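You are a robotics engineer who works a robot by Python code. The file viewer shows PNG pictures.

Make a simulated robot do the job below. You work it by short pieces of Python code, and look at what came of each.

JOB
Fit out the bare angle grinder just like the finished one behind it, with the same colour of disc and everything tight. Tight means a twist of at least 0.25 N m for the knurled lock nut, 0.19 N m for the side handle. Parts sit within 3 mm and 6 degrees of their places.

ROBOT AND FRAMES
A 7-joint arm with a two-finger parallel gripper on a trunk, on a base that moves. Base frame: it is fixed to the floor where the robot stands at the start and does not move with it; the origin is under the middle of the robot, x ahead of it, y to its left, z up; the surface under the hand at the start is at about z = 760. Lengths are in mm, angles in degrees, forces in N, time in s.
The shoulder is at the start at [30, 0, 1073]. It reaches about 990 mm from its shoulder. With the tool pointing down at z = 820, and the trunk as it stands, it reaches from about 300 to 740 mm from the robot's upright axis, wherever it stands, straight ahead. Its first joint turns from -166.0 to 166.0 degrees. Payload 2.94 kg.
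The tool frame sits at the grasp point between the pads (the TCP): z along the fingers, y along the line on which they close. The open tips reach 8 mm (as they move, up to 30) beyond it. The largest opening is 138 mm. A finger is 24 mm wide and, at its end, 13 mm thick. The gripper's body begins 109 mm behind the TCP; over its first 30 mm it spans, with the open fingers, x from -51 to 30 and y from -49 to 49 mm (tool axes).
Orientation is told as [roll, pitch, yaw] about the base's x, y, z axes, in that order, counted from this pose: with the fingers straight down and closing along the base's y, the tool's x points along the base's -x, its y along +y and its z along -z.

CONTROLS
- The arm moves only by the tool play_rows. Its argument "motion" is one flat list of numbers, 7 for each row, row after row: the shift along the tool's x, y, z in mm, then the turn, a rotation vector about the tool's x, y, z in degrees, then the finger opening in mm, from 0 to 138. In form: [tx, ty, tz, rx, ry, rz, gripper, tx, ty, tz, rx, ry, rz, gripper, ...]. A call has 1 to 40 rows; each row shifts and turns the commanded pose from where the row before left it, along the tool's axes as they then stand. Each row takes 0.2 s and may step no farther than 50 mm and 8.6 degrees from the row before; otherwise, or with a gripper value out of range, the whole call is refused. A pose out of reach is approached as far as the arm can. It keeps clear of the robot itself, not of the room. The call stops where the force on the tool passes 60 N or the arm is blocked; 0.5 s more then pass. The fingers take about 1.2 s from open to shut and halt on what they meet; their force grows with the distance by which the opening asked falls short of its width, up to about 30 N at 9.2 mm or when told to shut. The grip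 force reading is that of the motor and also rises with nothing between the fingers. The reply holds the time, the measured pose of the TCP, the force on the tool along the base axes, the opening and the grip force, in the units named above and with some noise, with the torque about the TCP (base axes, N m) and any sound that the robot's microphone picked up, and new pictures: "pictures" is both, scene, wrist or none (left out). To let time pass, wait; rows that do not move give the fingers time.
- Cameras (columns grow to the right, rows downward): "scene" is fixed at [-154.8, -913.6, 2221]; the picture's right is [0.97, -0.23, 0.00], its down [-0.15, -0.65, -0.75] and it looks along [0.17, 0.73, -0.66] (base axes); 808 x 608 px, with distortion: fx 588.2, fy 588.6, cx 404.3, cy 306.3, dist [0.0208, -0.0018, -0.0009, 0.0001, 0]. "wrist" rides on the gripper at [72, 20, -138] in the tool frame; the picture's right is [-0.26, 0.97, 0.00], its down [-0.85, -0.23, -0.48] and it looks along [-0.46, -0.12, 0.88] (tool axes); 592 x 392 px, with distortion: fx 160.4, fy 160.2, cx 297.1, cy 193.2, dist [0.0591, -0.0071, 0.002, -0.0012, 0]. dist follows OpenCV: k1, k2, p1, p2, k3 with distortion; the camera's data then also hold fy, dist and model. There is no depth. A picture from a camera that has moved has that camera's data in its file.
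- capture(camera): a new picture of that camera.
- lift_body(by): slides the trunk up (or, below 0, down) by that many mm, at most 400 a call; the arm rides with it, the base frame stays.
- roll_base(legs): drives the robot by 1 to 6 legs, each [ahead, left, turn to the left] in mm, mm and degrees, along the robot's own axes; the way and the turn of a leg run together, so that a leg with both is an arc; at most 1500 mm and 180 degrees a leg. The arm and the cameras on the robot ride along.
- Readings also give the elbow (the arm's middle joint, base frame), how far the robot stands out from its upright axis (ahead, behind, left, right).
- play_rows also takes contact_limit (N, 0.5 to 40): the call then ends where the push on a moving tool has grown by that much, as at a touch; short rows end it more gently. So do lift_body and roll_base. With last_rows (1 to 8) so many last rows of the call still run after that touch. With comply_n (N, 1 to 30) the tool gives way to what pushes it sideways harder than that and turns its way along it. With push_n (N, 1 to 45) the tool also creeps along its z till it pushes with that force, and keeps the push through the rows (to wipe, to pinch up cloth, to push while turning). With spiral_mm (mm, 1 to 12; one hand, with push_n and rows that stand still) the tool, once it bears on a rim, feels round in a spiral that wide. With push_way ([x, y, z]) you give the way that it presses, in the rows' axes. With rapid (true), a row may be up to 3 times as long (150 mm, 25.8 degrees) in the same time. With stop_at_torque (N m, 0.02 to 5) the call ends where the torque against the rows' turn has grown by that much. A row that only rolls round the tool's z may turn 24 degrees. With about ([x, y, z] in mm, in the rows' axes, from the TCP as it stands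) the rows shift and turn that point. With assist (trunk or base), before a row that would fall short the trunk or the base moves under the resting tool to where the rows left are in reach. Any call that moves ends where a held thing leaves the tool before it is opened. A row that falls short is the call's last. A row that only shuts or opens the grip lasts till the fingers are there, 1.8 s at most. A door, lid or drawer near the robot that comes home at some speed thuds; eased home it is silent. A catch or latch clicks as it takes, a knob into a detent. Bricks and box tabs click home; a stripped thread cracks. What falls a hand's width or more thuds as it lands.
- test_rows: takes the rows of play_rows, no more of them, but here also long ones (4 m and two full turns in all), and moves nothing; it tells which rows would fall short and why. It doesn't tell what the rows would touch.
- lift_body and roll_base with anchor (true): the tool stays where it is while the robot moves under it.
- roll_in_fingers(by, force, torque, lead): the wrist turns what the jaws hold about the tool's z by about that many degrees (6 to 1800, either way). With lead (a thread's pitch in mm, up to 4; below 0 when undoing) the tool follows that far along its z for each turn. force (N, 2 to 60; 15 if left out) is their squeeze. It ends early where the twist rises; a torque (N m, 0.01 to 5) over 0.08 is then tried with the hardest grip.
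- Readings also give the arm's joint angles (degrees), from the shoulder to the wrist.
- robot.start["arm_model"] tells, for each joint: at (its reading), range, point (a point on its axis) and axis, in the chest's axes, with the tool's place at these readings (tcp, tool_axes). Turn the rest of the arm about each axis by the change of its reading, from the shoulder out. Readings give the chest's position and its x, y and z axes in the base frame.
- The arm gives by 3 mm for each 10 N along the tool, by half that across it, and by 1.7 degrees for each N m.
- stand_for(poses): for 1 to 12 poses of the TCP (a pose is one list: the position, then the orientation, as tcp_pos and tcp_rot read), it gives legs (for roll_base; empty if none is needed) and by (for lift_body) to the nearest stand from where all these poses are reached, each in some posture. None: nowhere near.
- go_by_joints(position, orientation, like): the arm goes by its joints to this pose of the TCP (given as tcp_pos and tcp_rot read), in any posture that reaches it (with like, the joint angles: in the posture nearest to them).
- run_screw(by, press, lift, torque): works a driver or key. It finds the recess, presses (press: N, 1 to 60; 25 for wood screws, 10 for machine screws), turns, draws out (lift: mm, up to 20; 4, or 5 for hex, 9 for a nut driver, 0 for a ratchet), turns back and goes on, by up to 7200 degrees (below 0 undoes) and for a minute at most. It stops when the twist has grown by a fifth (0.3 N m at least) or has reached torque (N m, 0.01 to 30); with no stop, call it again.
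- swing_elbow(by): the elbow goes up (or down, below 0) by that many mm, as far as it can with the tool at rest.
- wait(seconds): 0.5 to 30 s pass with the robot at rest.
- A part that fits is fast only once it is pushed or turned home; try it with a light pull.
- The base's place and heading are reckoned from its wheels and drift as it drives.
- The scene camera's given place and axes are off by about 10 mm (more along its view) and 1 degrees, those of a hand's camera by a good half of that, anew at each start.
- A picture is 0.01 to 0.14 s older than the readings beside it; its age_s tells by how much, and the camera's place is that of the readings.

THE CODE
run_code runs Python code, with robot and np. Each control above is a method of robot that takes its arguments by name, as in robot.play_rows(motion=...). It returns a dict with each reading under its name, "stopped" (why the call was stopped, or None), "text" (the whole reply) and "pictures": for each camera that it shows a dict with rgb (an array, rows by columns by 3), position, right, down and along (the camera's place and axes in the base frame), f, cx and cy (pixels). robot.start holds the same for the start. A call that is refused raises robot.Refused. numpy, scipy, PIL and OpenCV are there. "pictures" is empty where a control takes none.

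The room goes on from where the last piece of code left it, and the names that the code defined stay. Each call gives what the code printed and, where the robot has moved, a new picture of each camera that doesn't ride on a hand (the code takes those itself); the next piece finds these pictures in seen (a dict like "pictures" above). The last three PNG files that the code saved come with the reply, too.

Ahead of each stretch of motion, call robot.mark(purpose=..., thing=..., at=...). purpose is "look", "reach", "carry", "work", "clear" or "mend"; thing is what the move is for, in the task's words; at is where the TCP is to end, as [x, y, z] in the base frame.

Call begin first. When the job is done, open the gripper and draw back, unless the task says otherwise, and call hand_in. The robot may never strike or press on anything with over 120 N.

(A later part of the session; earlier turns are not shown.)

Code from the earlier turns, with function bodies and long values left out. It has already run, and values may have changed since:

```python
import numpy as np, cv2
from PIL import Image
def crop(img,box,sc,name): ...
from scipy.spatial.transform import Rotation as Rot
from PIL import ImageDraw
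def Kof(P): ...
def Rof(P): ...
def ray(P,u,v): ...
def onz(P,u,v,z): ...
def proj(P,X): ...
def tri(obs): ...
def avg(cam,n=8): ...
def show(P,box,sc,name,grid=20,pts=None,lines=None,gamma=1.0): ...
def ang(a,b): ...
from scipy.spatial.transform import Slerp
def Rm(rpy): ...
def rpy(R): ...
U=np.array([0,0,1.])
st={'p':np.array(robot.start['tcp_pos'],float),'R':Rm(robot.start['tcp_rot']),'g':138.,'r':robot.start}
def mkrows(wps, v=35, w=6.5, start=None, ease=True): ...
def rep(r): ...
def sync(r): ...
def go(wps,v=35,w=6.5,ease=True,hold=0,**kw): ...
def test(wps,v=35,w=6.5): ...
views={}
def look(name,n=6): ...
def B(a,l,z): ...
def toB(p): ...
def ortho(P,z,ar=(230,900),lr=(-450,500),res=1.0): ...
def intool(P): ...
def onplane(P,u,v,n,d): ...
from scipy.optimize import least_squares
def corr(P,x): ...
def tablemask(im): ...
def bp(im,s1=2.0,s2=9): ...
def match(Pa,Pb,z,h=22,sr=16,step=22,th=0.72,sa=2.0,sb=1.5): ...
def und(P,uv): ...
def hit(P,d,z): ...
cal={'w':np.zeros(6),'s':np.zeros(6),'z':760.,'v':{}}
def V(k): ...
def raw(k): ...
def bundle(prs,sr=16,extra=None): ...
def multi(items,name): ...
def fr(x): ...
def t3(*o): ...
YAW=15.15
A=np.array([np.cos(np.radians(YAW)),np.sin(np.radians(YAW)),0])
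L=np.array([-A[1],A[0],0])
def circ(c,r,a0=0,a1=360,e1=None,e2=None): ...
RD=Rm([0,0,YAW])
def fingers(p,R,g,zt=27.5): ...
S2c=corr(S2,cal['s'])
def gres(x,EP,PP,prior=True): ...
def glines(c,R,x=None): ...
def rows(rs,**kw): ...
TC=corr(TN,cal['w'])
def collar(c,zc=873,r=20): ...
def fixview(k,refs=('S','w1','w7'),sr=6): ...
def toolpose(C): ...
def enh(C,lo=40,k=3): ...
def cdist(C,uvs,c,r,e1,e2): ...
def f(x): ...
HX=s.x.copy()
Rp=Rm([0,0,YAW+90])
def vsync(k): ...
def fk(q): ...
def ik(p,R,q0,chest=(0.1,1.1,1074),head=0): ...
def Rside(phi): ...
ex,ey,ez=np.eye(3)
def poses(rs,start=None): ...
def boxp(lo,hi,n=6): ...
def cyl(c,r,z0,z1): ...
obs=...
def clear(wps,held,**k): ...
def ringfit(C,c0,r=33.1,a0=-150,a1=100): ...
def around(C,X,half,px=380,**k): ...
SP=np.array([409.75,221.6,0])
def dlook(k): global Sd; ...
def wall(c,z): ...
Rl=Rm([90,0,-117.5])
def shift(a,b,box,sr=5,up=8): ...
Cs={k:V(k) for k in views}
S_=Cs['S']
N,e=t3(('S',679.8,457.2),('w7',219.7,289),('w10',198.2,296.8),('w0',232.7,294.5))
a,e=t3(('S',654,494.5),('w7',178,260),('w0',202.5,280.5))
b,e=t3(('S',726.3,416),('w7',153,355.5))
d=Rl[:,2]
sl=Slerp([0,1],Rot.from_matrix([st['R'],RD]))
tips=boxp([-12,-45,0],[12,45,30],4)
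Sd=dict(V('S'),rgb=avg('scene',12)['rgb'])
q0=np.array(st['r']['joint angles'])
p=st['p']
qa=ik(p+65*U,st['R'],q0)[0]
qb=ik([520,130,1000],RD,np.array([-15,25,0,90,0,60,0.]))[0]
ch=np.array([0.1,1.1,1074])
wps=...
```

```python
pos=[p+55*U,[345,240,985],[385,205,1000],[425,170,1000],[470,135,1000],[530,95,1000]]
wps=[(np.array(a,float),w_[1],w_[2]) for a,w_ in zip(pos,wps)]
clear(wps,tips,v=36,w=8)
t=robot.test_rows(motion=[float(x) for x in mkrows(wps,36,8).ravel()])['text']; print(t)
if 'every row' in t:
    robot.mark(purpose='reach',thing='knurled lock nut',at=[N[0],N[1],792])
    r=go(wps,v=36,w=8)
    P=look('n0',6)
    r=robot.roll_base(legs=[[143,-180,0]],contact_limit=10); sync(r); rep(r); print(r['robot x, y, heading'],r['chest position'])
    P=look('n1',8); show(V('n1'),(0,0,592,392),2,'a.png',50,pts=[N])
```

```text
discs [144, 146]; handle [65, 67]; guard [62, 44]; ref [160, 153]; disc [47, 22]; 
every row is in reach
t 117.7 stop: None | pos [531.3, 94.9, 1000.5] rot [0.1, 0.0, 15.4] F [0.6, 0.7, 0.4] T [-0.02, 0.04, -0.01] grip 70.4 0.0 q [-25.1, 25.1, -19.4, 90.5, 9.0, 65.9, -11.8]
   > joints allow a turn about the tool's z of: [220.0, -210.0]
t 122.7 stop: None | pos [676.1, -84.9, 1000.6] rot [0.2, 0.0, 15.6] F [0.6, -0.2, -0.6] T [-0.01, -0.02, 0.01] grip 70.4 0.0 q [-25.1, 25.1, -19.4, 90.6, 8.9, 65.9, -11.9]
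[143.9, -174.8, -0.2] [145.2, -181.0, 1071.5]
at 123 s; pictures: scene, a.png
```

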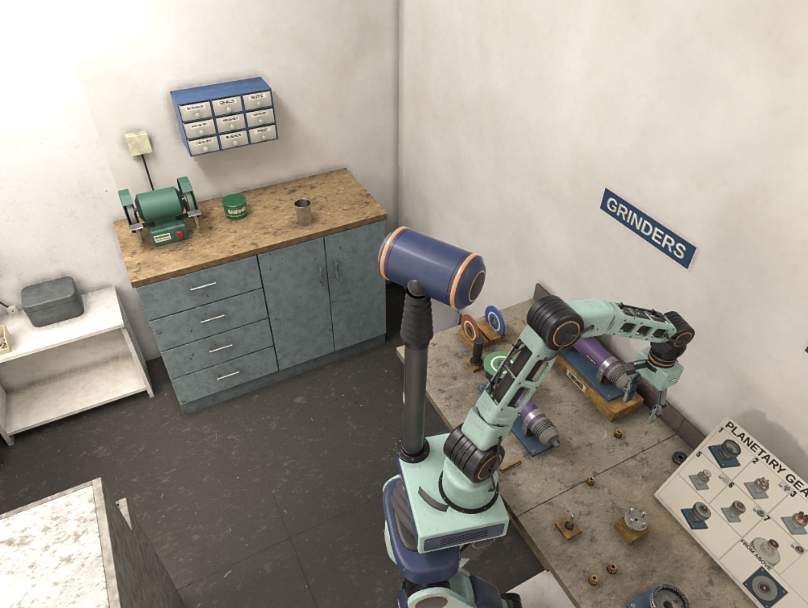

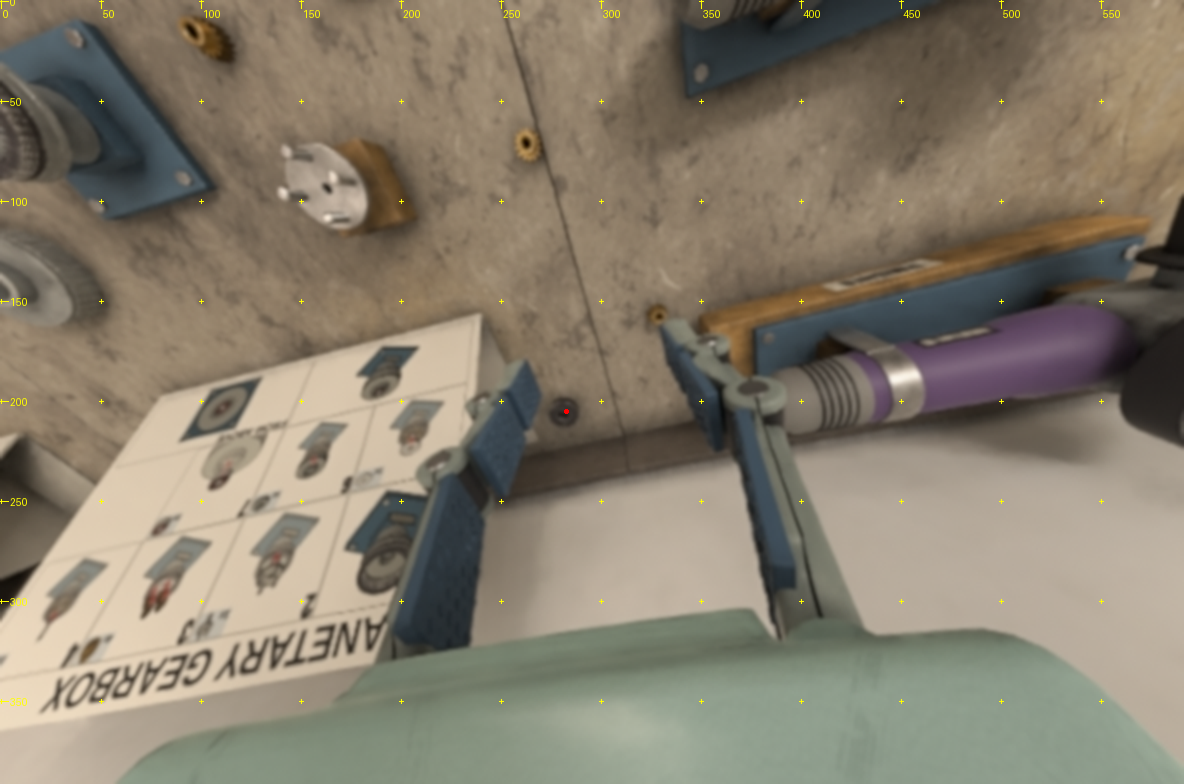

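```python
def fixview(k,refs=('S','w1','w7'),sr=6,sig=(4,.5)):
    for it in range(3):
        o=[]
        for a in refs:
            m=match(V(a),V(k),cal['z'],sr=sr if it==0 else 5)
            if len(m): o.append((hit(V(a),und(raw(a),m[:,:2]),cal['z']),und(raw(k),m[:,2:])))
        if not o: print(k,'no matches'); return
        X=np.vstack([a for a,b in o]);d=np.vstack([b for a,b in o]); C=corr(views[k],cal['w'])
        s=least_squares(lambda x:np.r_[(hit(corr(C,x),d,cal['z'])-X)[:,:2].ravel(),x/np.repeat(sig,3)],np.zeros(6),loss='soft_l1',f_scale=.6)
        cal['v'][k]=s.x
    print(k,len(X),s.x,round(float(np.median(np.abs(s.fun))),2))
fixview('n0'); fixview('n1',refs=('S','n0','w7'),sr=12); vsync('n1'); print(toB(st['p']),rpy(st['R']))
wps=[(B(745,-298,930),RD,72),(B(778,-306,835),RD,72)]
t=robot.test_rows(motion=[float(x) for x in mkrows(wps+[(B(779,-332,790),RD,72)],30,8).ravel()])['text']; print(t)
if 'every row' in t:
    r=go(wps,v=30)
    P=look('n2',10); fixview('n2',refs=('S','n0','n1'),sr=12); vsync('n2'); print(toB(st['p']),rpy(st['R'])); C=V('n2')
    show(C,(0,0,592,392),2,'a.png',50,pts=[N],lines=[np.linspace(B(627.5,-394,763),B(775,-394,1021),20)])
    multi([around(C,N,32,840,gamma=.6)],'b.png')
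```

```text
n0 502 [ 1.01  0.13 -1.3   0.05 -0.08 -0.05] 0.14
n1 413 [ 2.92 -3.   -1.31  0.02  0.03 -0.19] 0.12
[ 628.58 -254.77 1000.42] [ 0.06  0.05 15.89]
every row is in reach
t 125.2 stop: None | pos [834.0, -93.8, 834.5] rot [-0.1, 0.1, 15.1] F [-0.8, -0.5, -0.3] T [0.0, -0.04, -0.03] grip 70.4 0.1 q [-13.9, 61.5, -14.8, 53.4, 14.0, 66.5, -14.1]
   > joints allow a turn about the tool's z of: [200.0, -180.0]
n2 54 [ 1.69 -1.89 -0.99  0.21  0.11 -0.28] 0.16
[ 777.45 -305.    834.19] [-0.06  0.32 15.53]
at 125 s; pictures: scene, a.png, b.png
```

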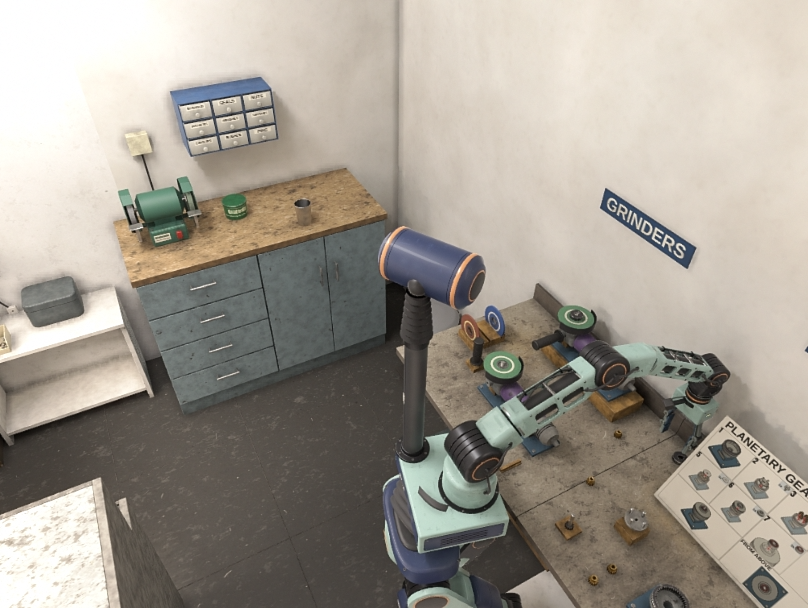

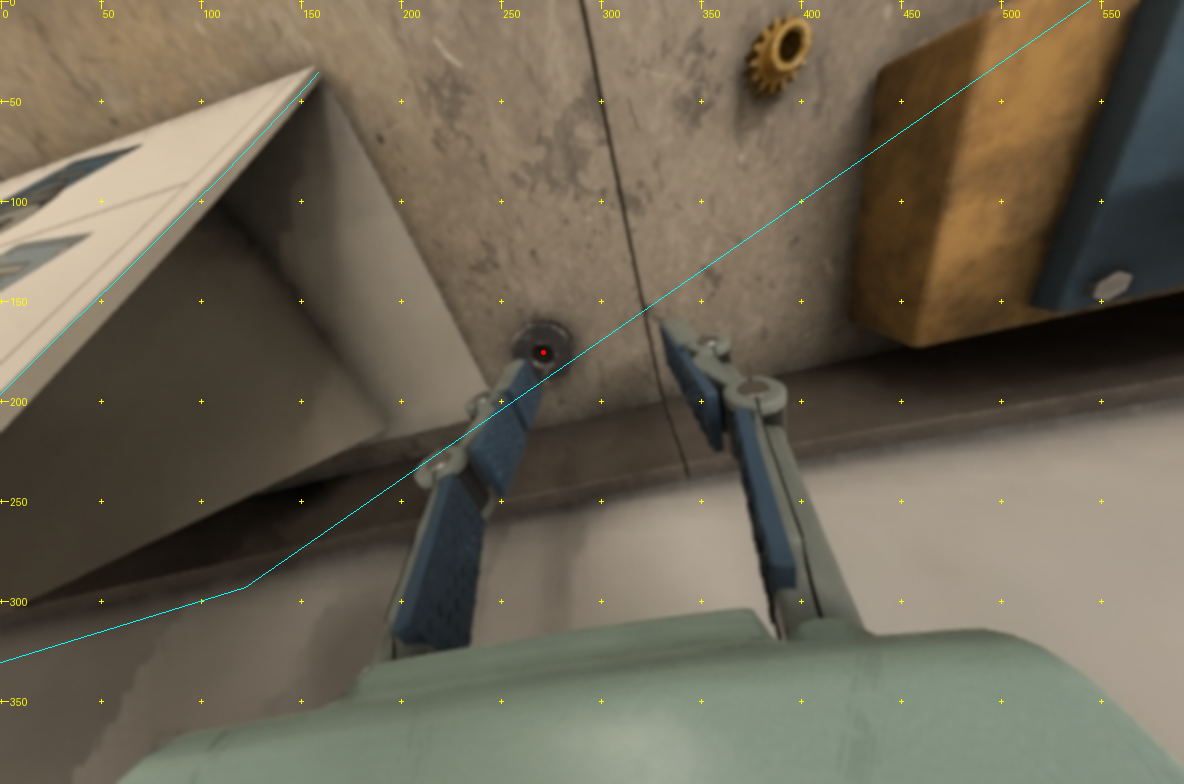

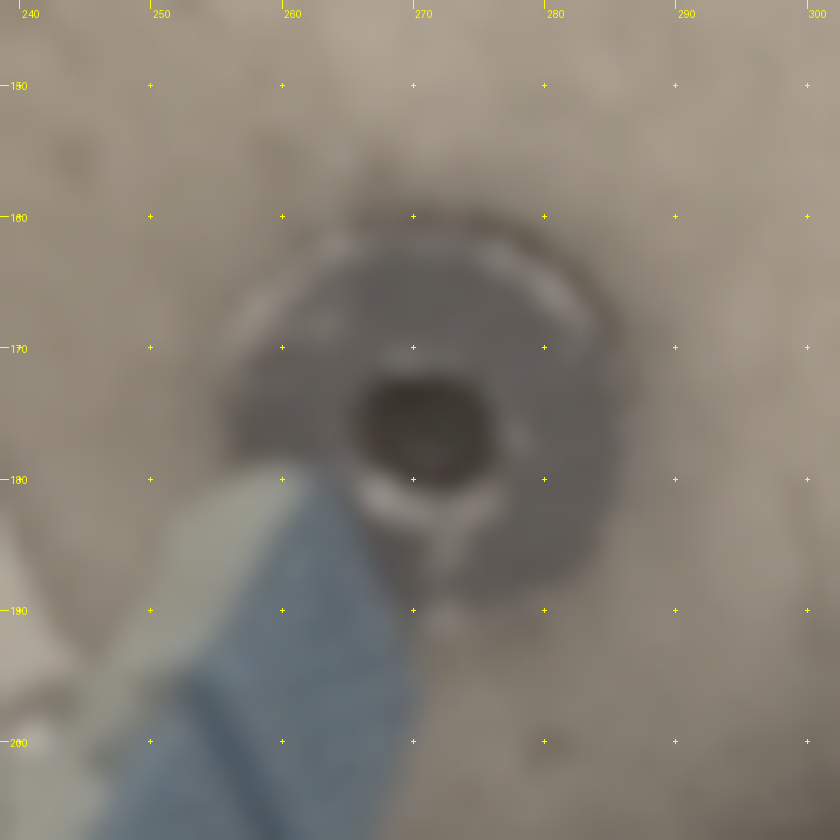

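```python
nc=onz(C,271,176.6,771); print(toB(nc),toB(onz(C,286.3,176,771)),toB(onz(C,255.6,176,771)),toB(onz(C,271,190.3,771)),toB(onz(C,271,162.7,771)))
nc[2]=0
r=go([(nc+8*L+818*U,RD,70),(nc+8*L+792.5*U,RD,70)],v=10,contact_limit=3)
P=look('n3',10); fixview('n3',refs=('S','n2','n1'),sr=12); vsync('n3'); print(toB(st['p']),rpy(st['R']),st['R'].T@(nc+760*U-st['p'])); C=V('n3')
T=dict(TC,rgb=P['rgb'])
show(T,(245,140,345,215),9,'a.png',10,gamma=.6,lines=[circ([0,-8,21],20,0,360,ex,ey),circ([0,-8,21],7,0,360,ex,ey)])
```

```text
[ 779.14 -342.19  771.  ] [ 783.55 -322.69  771.  ] [ 773.15 -361.17  771.  ] [ 798.11 -349.07  771.  ] [ 761.56 -335.77  771.  ]
t 128.1 stop: None | pos [844.4, -124.2, 792.1] rot [0.3, -0.2, 14.7] F [-0.5, -0.4, -0.3] T [0.03, 0.0, -0.02] grip 70.4 0.0 q [-10.5, 66.1, -13.8, 51.2, 14.5, 63.9, -16.4]
   > joints allow a turn about the tool's z of: [200.0, -170.0]
code7:11: RuntimeWarning: overflow encountered in cast
  return cv2.remap(P['rgb'],u.reshape(AA.shape).astype('f4'),v.reshape(AA.shape).astype('f4'),cv2.INTER_CUBIC),X
n3 64 [ 4.12 -2.59 -1.93  0.06  0.06 -0.16] 0.13
[ 778.75 -335.32  792.56] [ 0.38 -0.19 14.94] [-0.31 -7.08 32.51]
at 128 s; pictures: scene, a.png
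```

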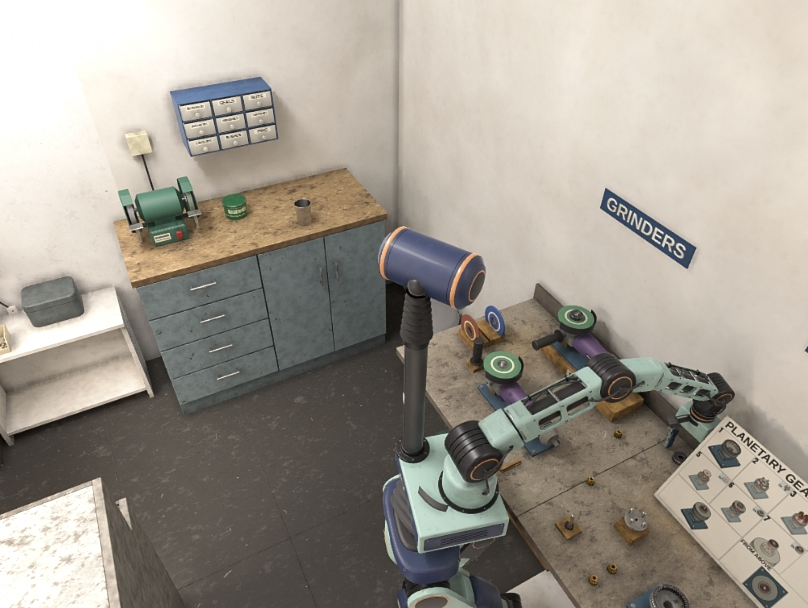

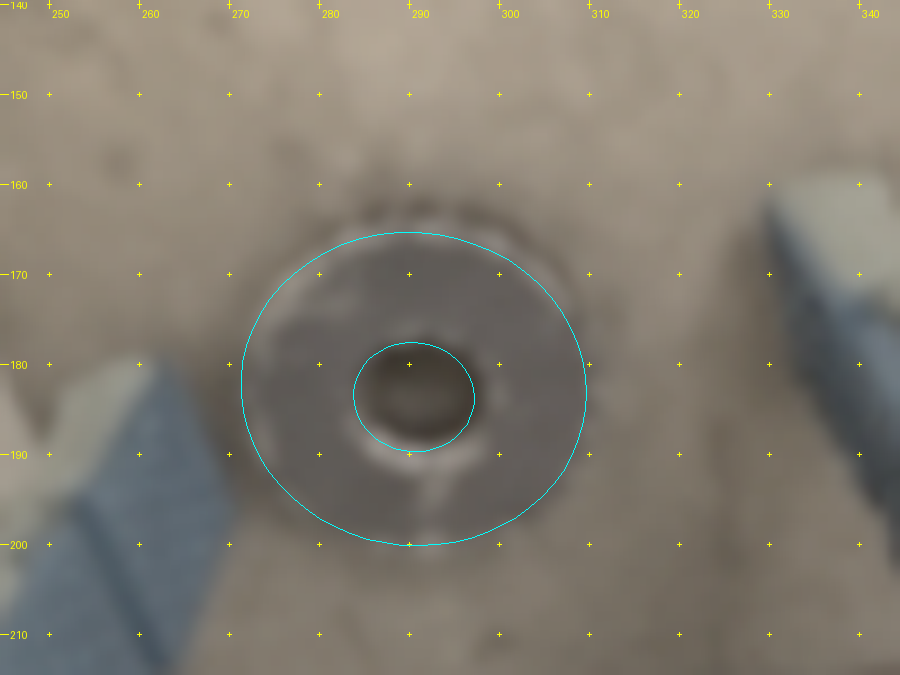

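```python
r=rows([[0,0,0.2,0,0,0,58],[0,0,0.2,0,0,0,51],[0,0,0.1,0,0,0,44],[0,0,0,0,0,0,29]])
if 36<r['grip_width']<45 and r['gripper_force']>15:
    robot.mark(purpose='carry',thing='knurled lock nut',at=(SP+932*U).tolist())
    p=st['p']
    r=go([(p+12*U+5*L,RD,29),(p+45*U+40*L-12*A,RD,29)],v=18)
P=look('n4',10); T=dict(TC,rgb=P['rgb'])
show(T,(255,145,345,215),9,'a.png',10,gamma=.6,lines=[circ([0,0,21],20,0,360,ex,ey),circ([0,0,21],7,0,360,ex,ey)])
```

```text
t 129.9 stop: None | pos [842.9, -121.6, 792.0] rot [0.3, -0.1, 14.7] F [-1.1, -1.1, 0.8] T [0.02, 0.01, 0.0] grip 40.3 30.2 q [-10.6, 66.0, -13.8, 51.5, 14.4, 63.7, -16.3]
   > joints allow a turn about the tool's z of: [200.0, -170.0]
t 131.5 stop: None | pos [819.6, -87.9, 838.8] rot [-0.1, 0.0, 15.2] F [0.2, -0.2, -1.3] T [0.0, 0.0, -0.02] grip 40.3 30.2 q [-16.0, 58.9, -16.4, 58.5, 15.4, 64.4, -14.6]
   > joints allow a turn about the tool's z of: [200.0, -180.0]
at 132 s; pictures: scene, a.png
```

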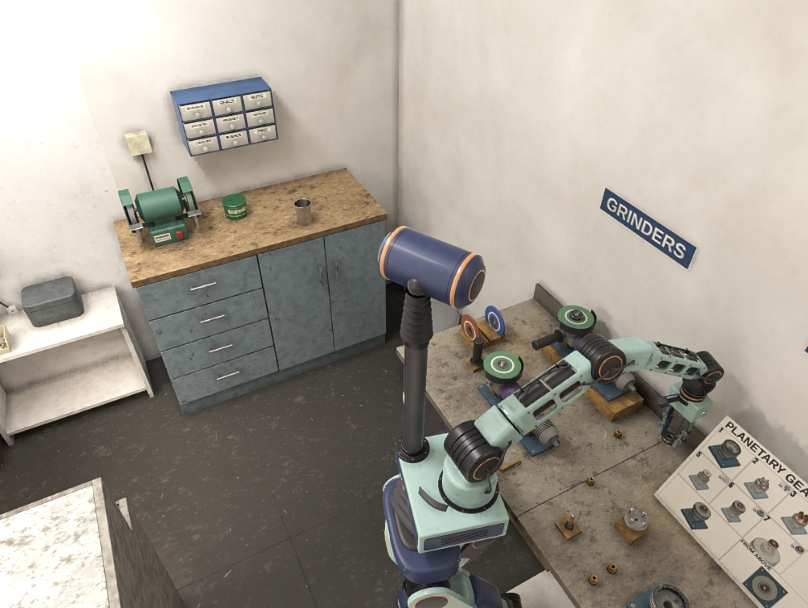

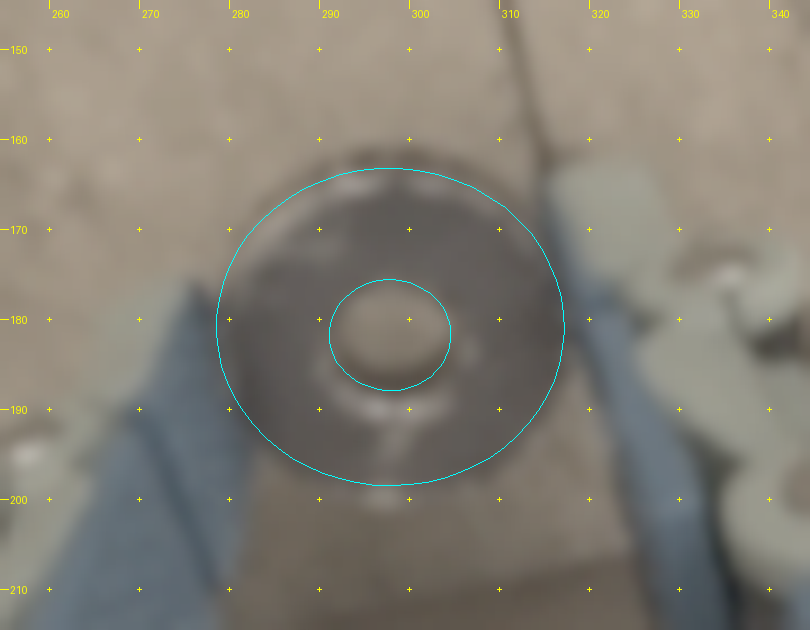

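```python
nh=onplane(T,298.2,182.6,ez,21); print(nh); nh=np.array([nh[0],0,32.5])
pt=SP-Rp@[nh[0],nh[1],0]
wps=[(B(700,-265,905),Rm([0,0,YAW+8]),29),(B(560,-60,950),Rm([0,0,YAW+55]),29),(pt+942*U,Rp,29)]
t=robot.test_rows(motion=[float(x) for x in mkrows(wps,38,8).ravel()])['text']; print(t)
if 'every row' in t:
    r=go(wps,v=38,w=8)
    def nlook(k):
        P=look(k,10); fixview(k,refs=('S','w1','w7','f5','f8'),sr=10); vsync(k); C=V(k); print('nut bottom',st['p']+st['R']@nh,SP,rpy(st['R']))
        Sd=dict(V('S'),rgb=avg('scene',6)['rgb'])
        multi([(C,(245,110,350,225),6,{'grid':10,'lines':[circ(SP+902*U,6),circ(SP+890.3*U,33)],'gamma':.7}),(C,(270,155,325,210),10,{'grid':10,'gamma':.6}),(Sd,(475,335,535,395),9,{'grid':10,'gamma':.7})],'a.png')
    nlook('n5')
```

```text
[-0.9   0.11 21.  ]
every row is in reach
t 135.5 stop: None | pos [410.1, 220.3, 940.3] rot [-0.2, 0.0, 104.8] F [0.4, -0.2, -1.1] T [0.0, -0.02, 0.01] grip 40.3 29.4 q [-52.5, 21.6, 8.7, 105.5, -4.1, 53.1, -41.9]
   > joints allow a turn about the tool's z of: [250.0, -180.0]
n5 523 [ 2.49 -0.39  0.69  0.07  0.04 -0.12] 0.12
nut bottom [407.64 221.94 907.73] [409.75 221.6    0.  ] [ -0.19  -0.06 105.14]
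at 135 s; pictures: scene, a.png
```

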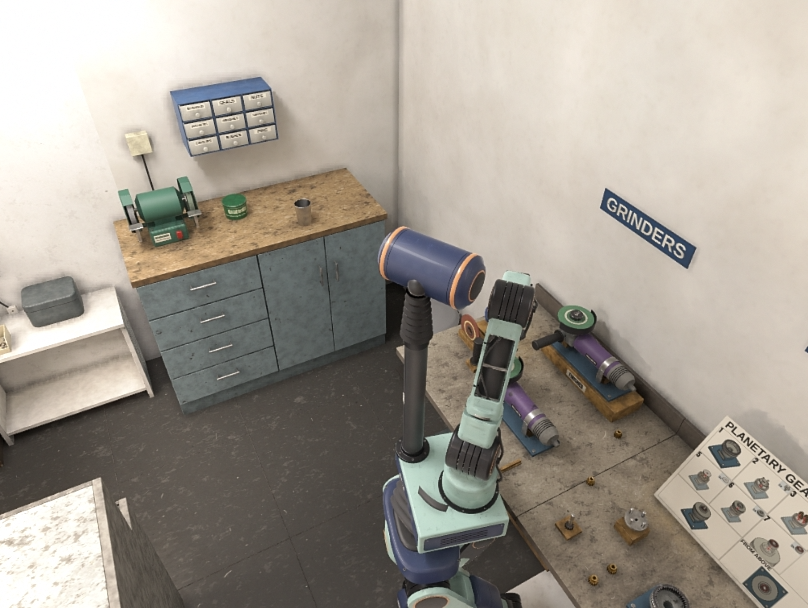

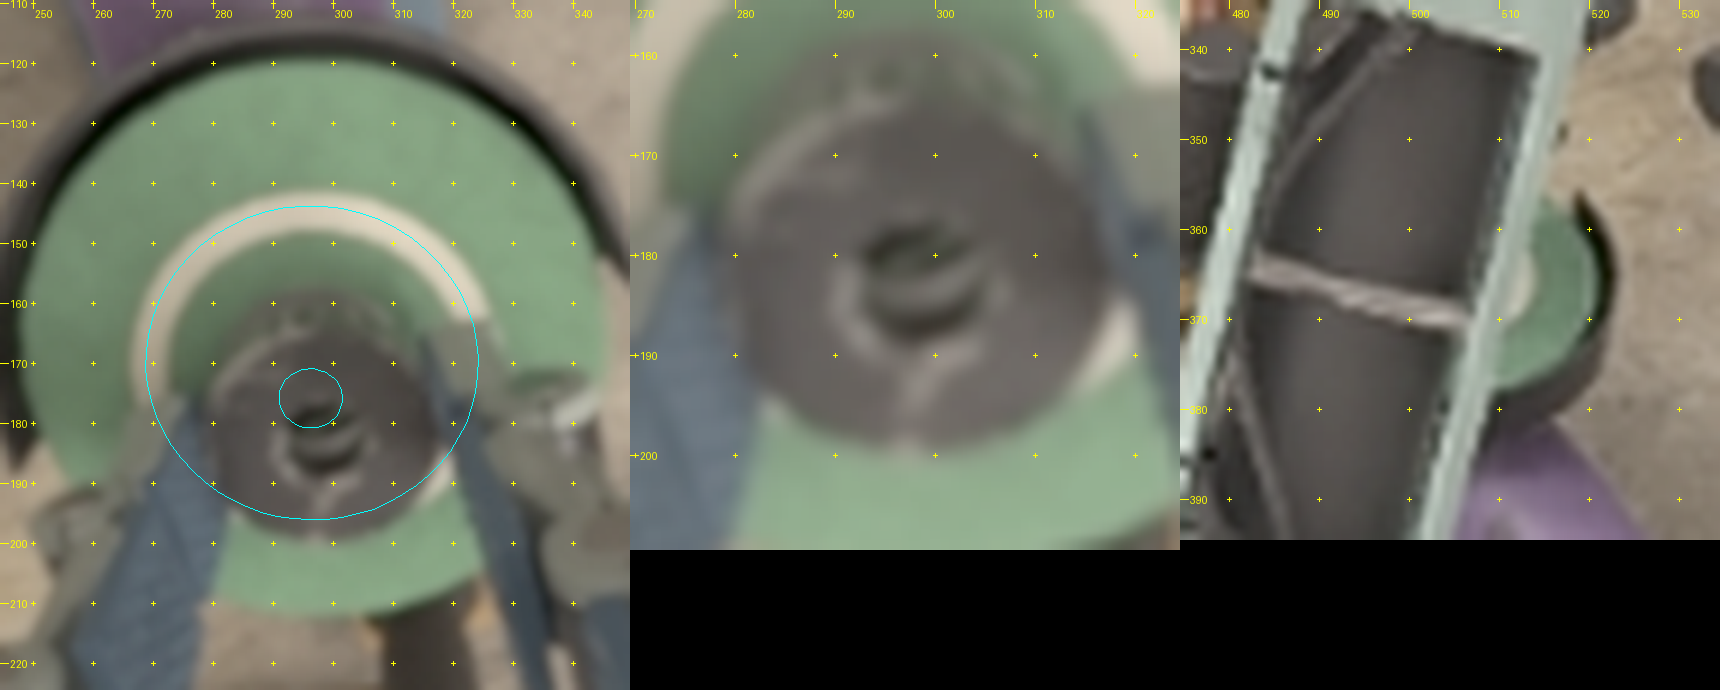

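```python
p=st['p'];Rk=st['R']; d=np.array([2.05,-0.5,0])
r=go([(p+d-2*U,Rk,29),(p+d-12*U,Rk,29)],v=1.3,ease=False,contact_limit=4)
nlook('n6')
```

```text
t 138.3 stop: stopped in row 10: the force on the tool changed by as much as was asked; the commanded pose now lies on the row's line, as far along as the tool got | pos [411.6, 219.5, 930.2] rot [-0.1, 0.0, 104.8] F [0.1, 0.3, -0.3] T [-0.04, 0.06, 0.01] grip 40.3 29.9 q [-52.2, 22.5, 8.6, 106.0, -4.3, 51.7, -42.0]
   > joints allow a turn about the tool's z of: [250.0, -180.0]
   > stopped in row 10: the force on the tool changed by as much as was asked; the commanded pose now lies on the row's line, as far along as the tool got
n6 509 [ 1.5  -0.27 -0.12 -0.07  0.12 -0.19] 0.14
nut bottom [409.67 220.97 897.81] [409.75 221.6    0.  ] [ -0.15  -0.08 105.08]
at 138 s; pictures: scene, a.png
```

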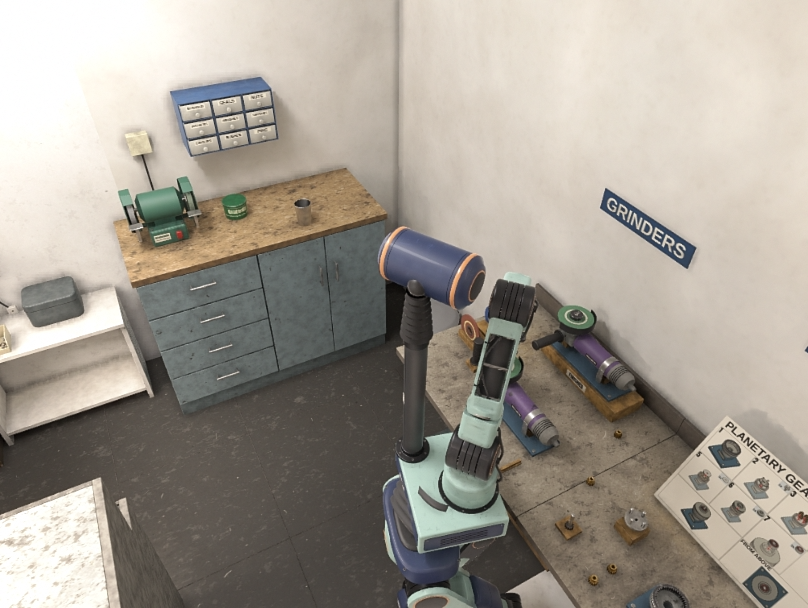

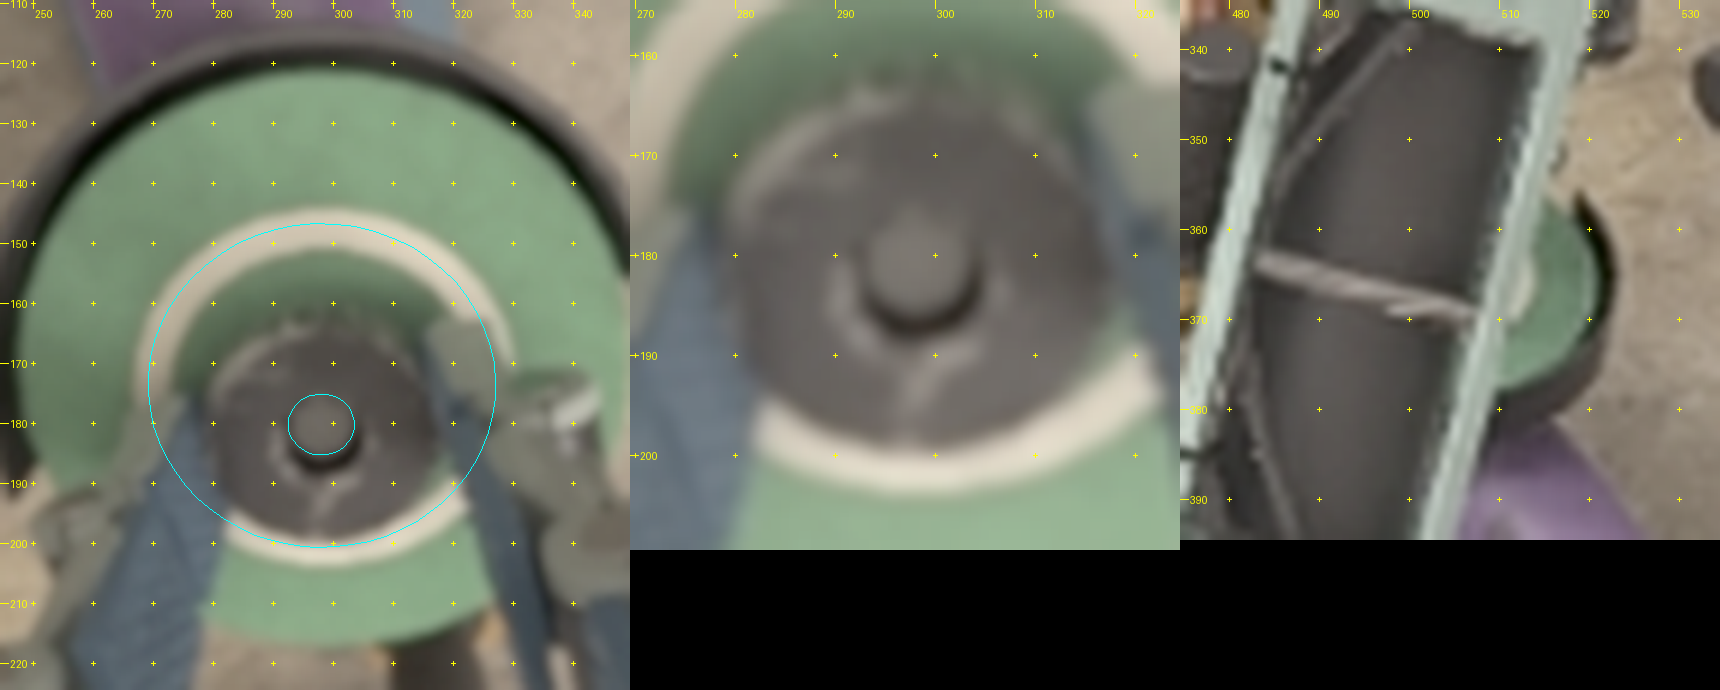

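```python
robot.mark(purpose='work',thing='knurled lock nut',at=(SP+923*U).tolist())
r=robot.roll_in_fingers(by=540,force=20,torque=0.36,lead=2); sync(r); st['g']=r['grip_width']; rep(r)
nlook('n7')
```

```text
t 156.6 stop: None | pos [412.5, 220.7, 928.0] rot [-0.1, -0.5, -75.4] F [-0.5, 0.1, -0.7] T [0.05, 0.0, -0.02] grip 60.5 0.1 q [-70.0, 23.5, -13.1, 105.5, 6.3, 52.2, 129.4]
   > mean force: [0.25, -0.46, 0.23]
   > fingers rolled: 540.0
   > strokes: 4
n7 486 [-0.74 -2.85 -1.53 -0.02 -0.05 -0.21] 0.23
nut bottom [410.01 222.31 895.14] [409.75 221.6    0.  ] [ -0.32  -0.53 -75.24]
at 157 s; pictures: scene, a.png
```

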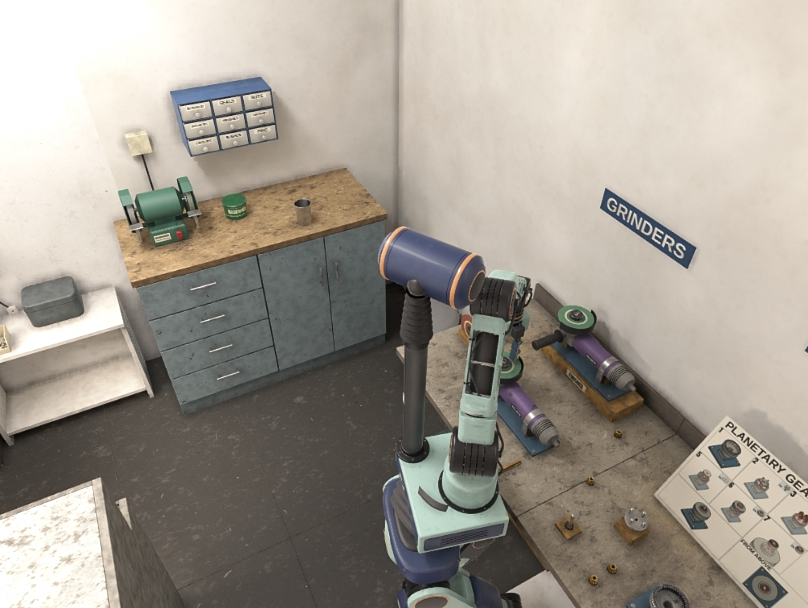

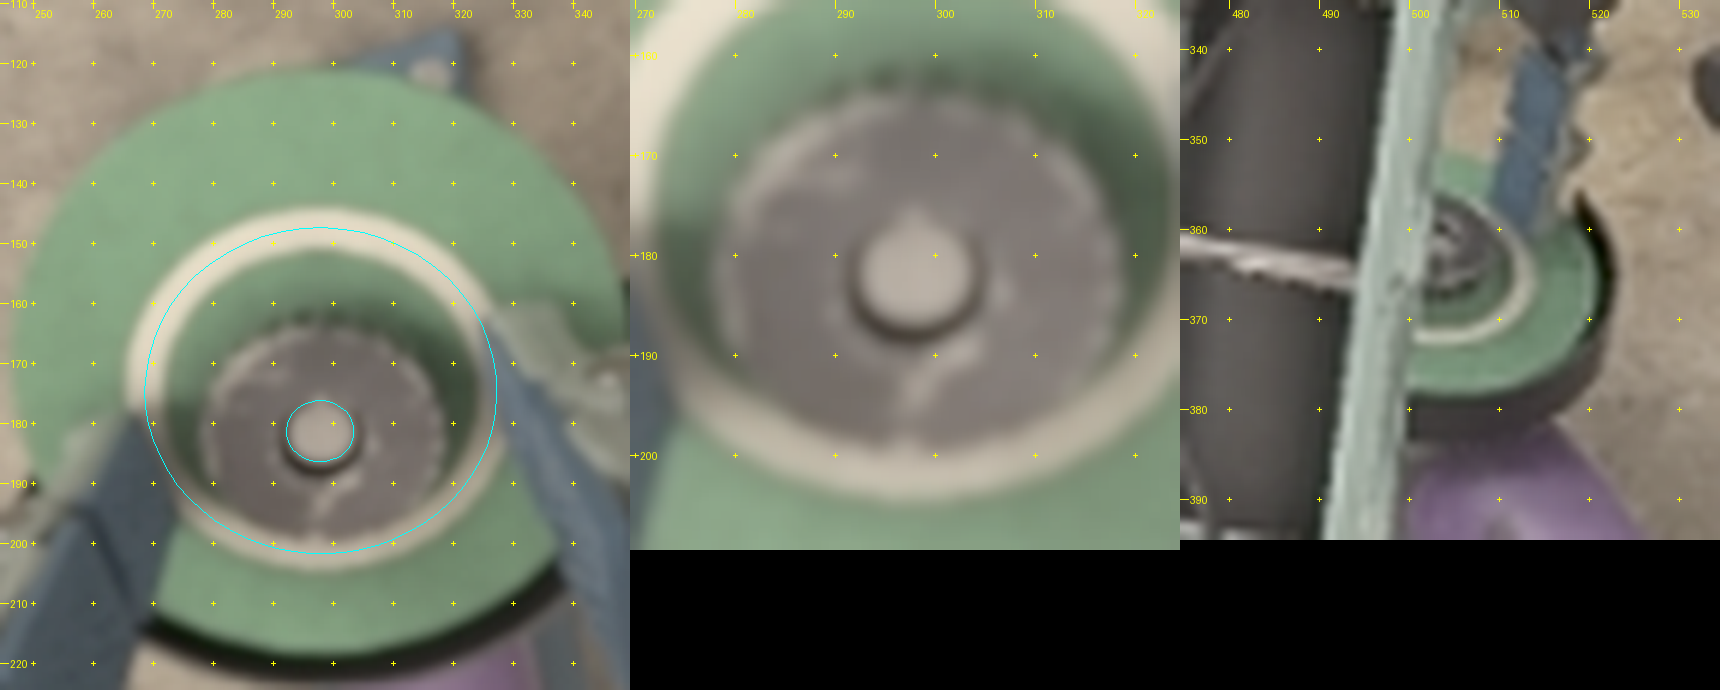

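```python
r=robot.roll_in_fingers(by=1260,force=20,torque=0.38,lead=2); sync(r); st['g']=r['grip_width']; rep(r)
nlook('n8')
```

```text
t 183.9 stop: the twist at the wrist rose to the torque asked for | pos [412.2, 219.7, 922.3] rot [-0.8, -0.1, -34.7] F [-0.1, 0.0, 0.6] T [-0.03, -0.03, 0.0] grip 61.1 0.0 q [-61.1, 23.6, -2.2, 105.4, 1.1, 51.9, 93.1]
   > mean force: [0.17, -0.05, -0.04]
   > fingers rolled: 556.0
   > strokes: 5
   > stopped: the twist at the wrist rose to the torque asked for
n8 605 [-0.95 -2.36 -1.55 -0.04  0.01 -0.13] 0.19
nut bottom [409.12 222.19 891.07] [409.75 221.6    0.  ] [ -0.89  -0.15 -34.46]
at 184 s; pictures: scene, a.png
```

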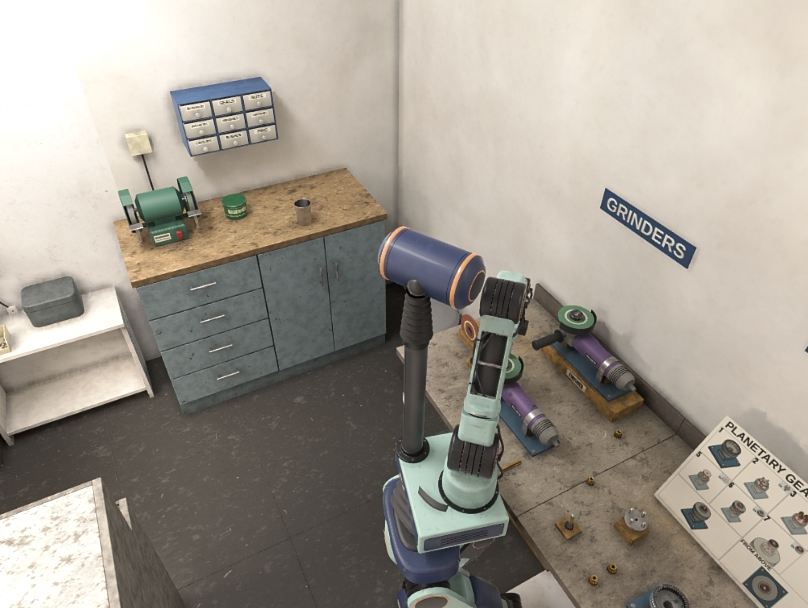

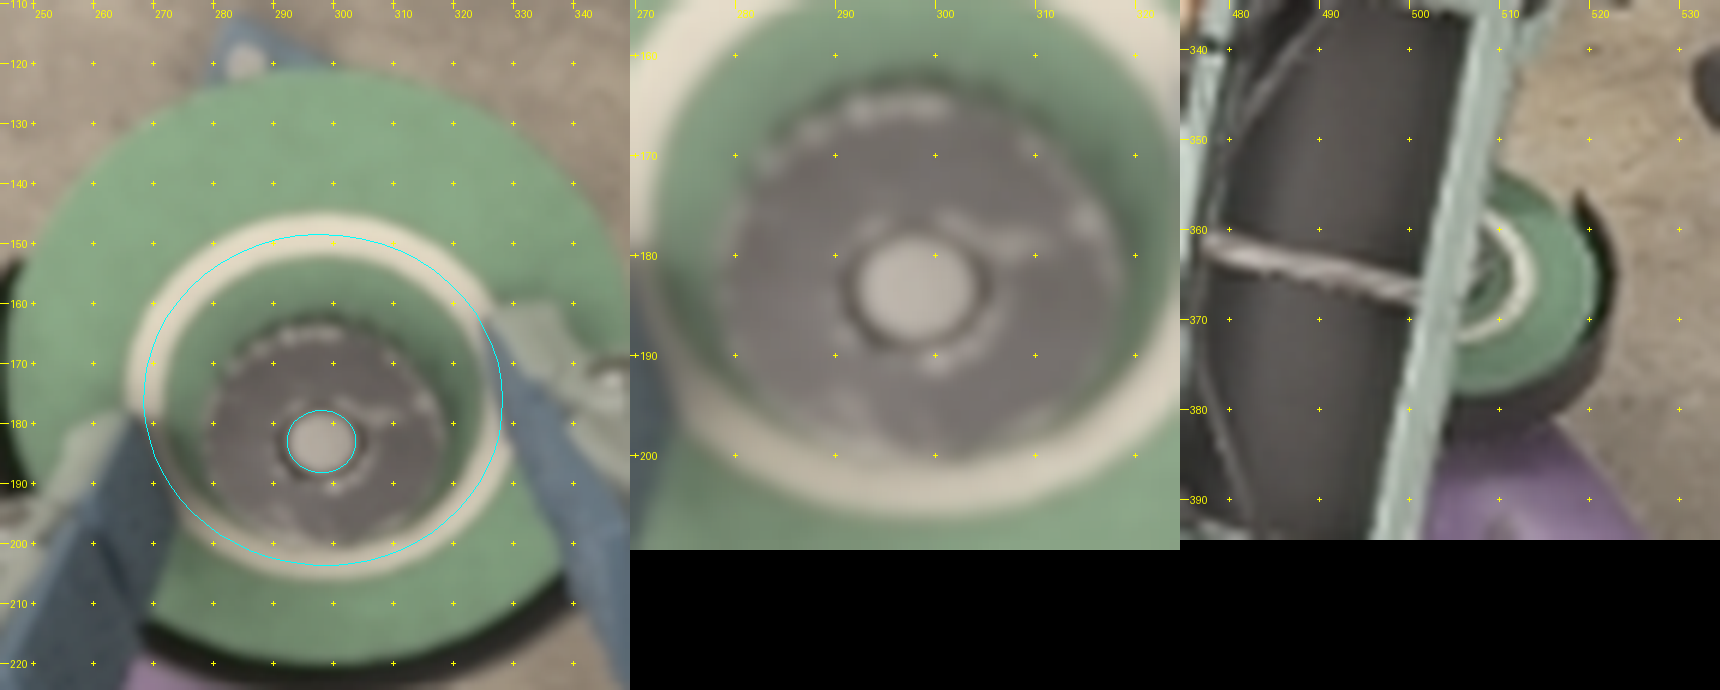

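```python
Cs={k:V(k) for k in views}; Cs['S']=V('S')
def planeview(C,o,e1,e2,r1,r2,sc,gamma=.6,step=10):
    a=np.arange(r1[0],r1[1],1/sc); b=np.arange(r2[1],r2[0],-1/sc); AA,BB=np.meshgrid(a,b)
    q=proj(C,(o+AA[...,None]*e1+BB[...,None]*e2).reshape(-1,3)).reshape(*AA.shape,2).astype('f4')
    im=cv2.remap((255*(C['rgb']/255.)**gamma).astype('u1'),q[...,0],q[...,1],cv2.INTER_CUBIC); im=Image.fromarray(im); d=ImageDraw.Draw(im)
    for x in range(-(-r1[0]//step)*step,r1[1],step):
        d.text(((x-r1[0])*sc,0),str(x),fill='yellow')
        for y in range(-(-r2[0]//step)*step,r2[1],step):
            u,v=(x-r1[0])*sc,(r2[1]-y)*sc; d.line([(u-2,v),(u+2,v)],fill='yellow'); d.line([(u,v-2),(u,v+2)],fill='yellow'); d.text((0,v),str(y),fill='yellow')
    return im
def cat(ims,name):
    o=Image.new('RGB',(sum(i.width for i in ims),max(i.height for i in ims)));x=0
    for i in ims:o.paste(i,(x,0));x+=i.width
    o.save(name)
H0=np.array([HX[0],HX[1],0]); ims=[]
for k in('d10','d15','n7','n8'):
    d=H0-Cs[k]['position'];d[2]=0;d/=np.linalg.norm(d); ims.append(planeview(Cs[k],H0,np.cross(d,U),U,(-30,30),(755,895),7))
cat(ims,'a.png')
cat([planeview(Cs[k],405*A,-L,U,(-130,-85),(805,852),8,gamma=.8,step=5) for k in('d15','d10','w1','w0','S')],'b.png')
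cat([planeview(Cs[k],B(0,138,0)+879*U,A,L,(595,730),(108,170),6) for k in('f5','f1')],'c.png')
```

```text
at 184 s; pictures: a.png, b.png, c.png
```

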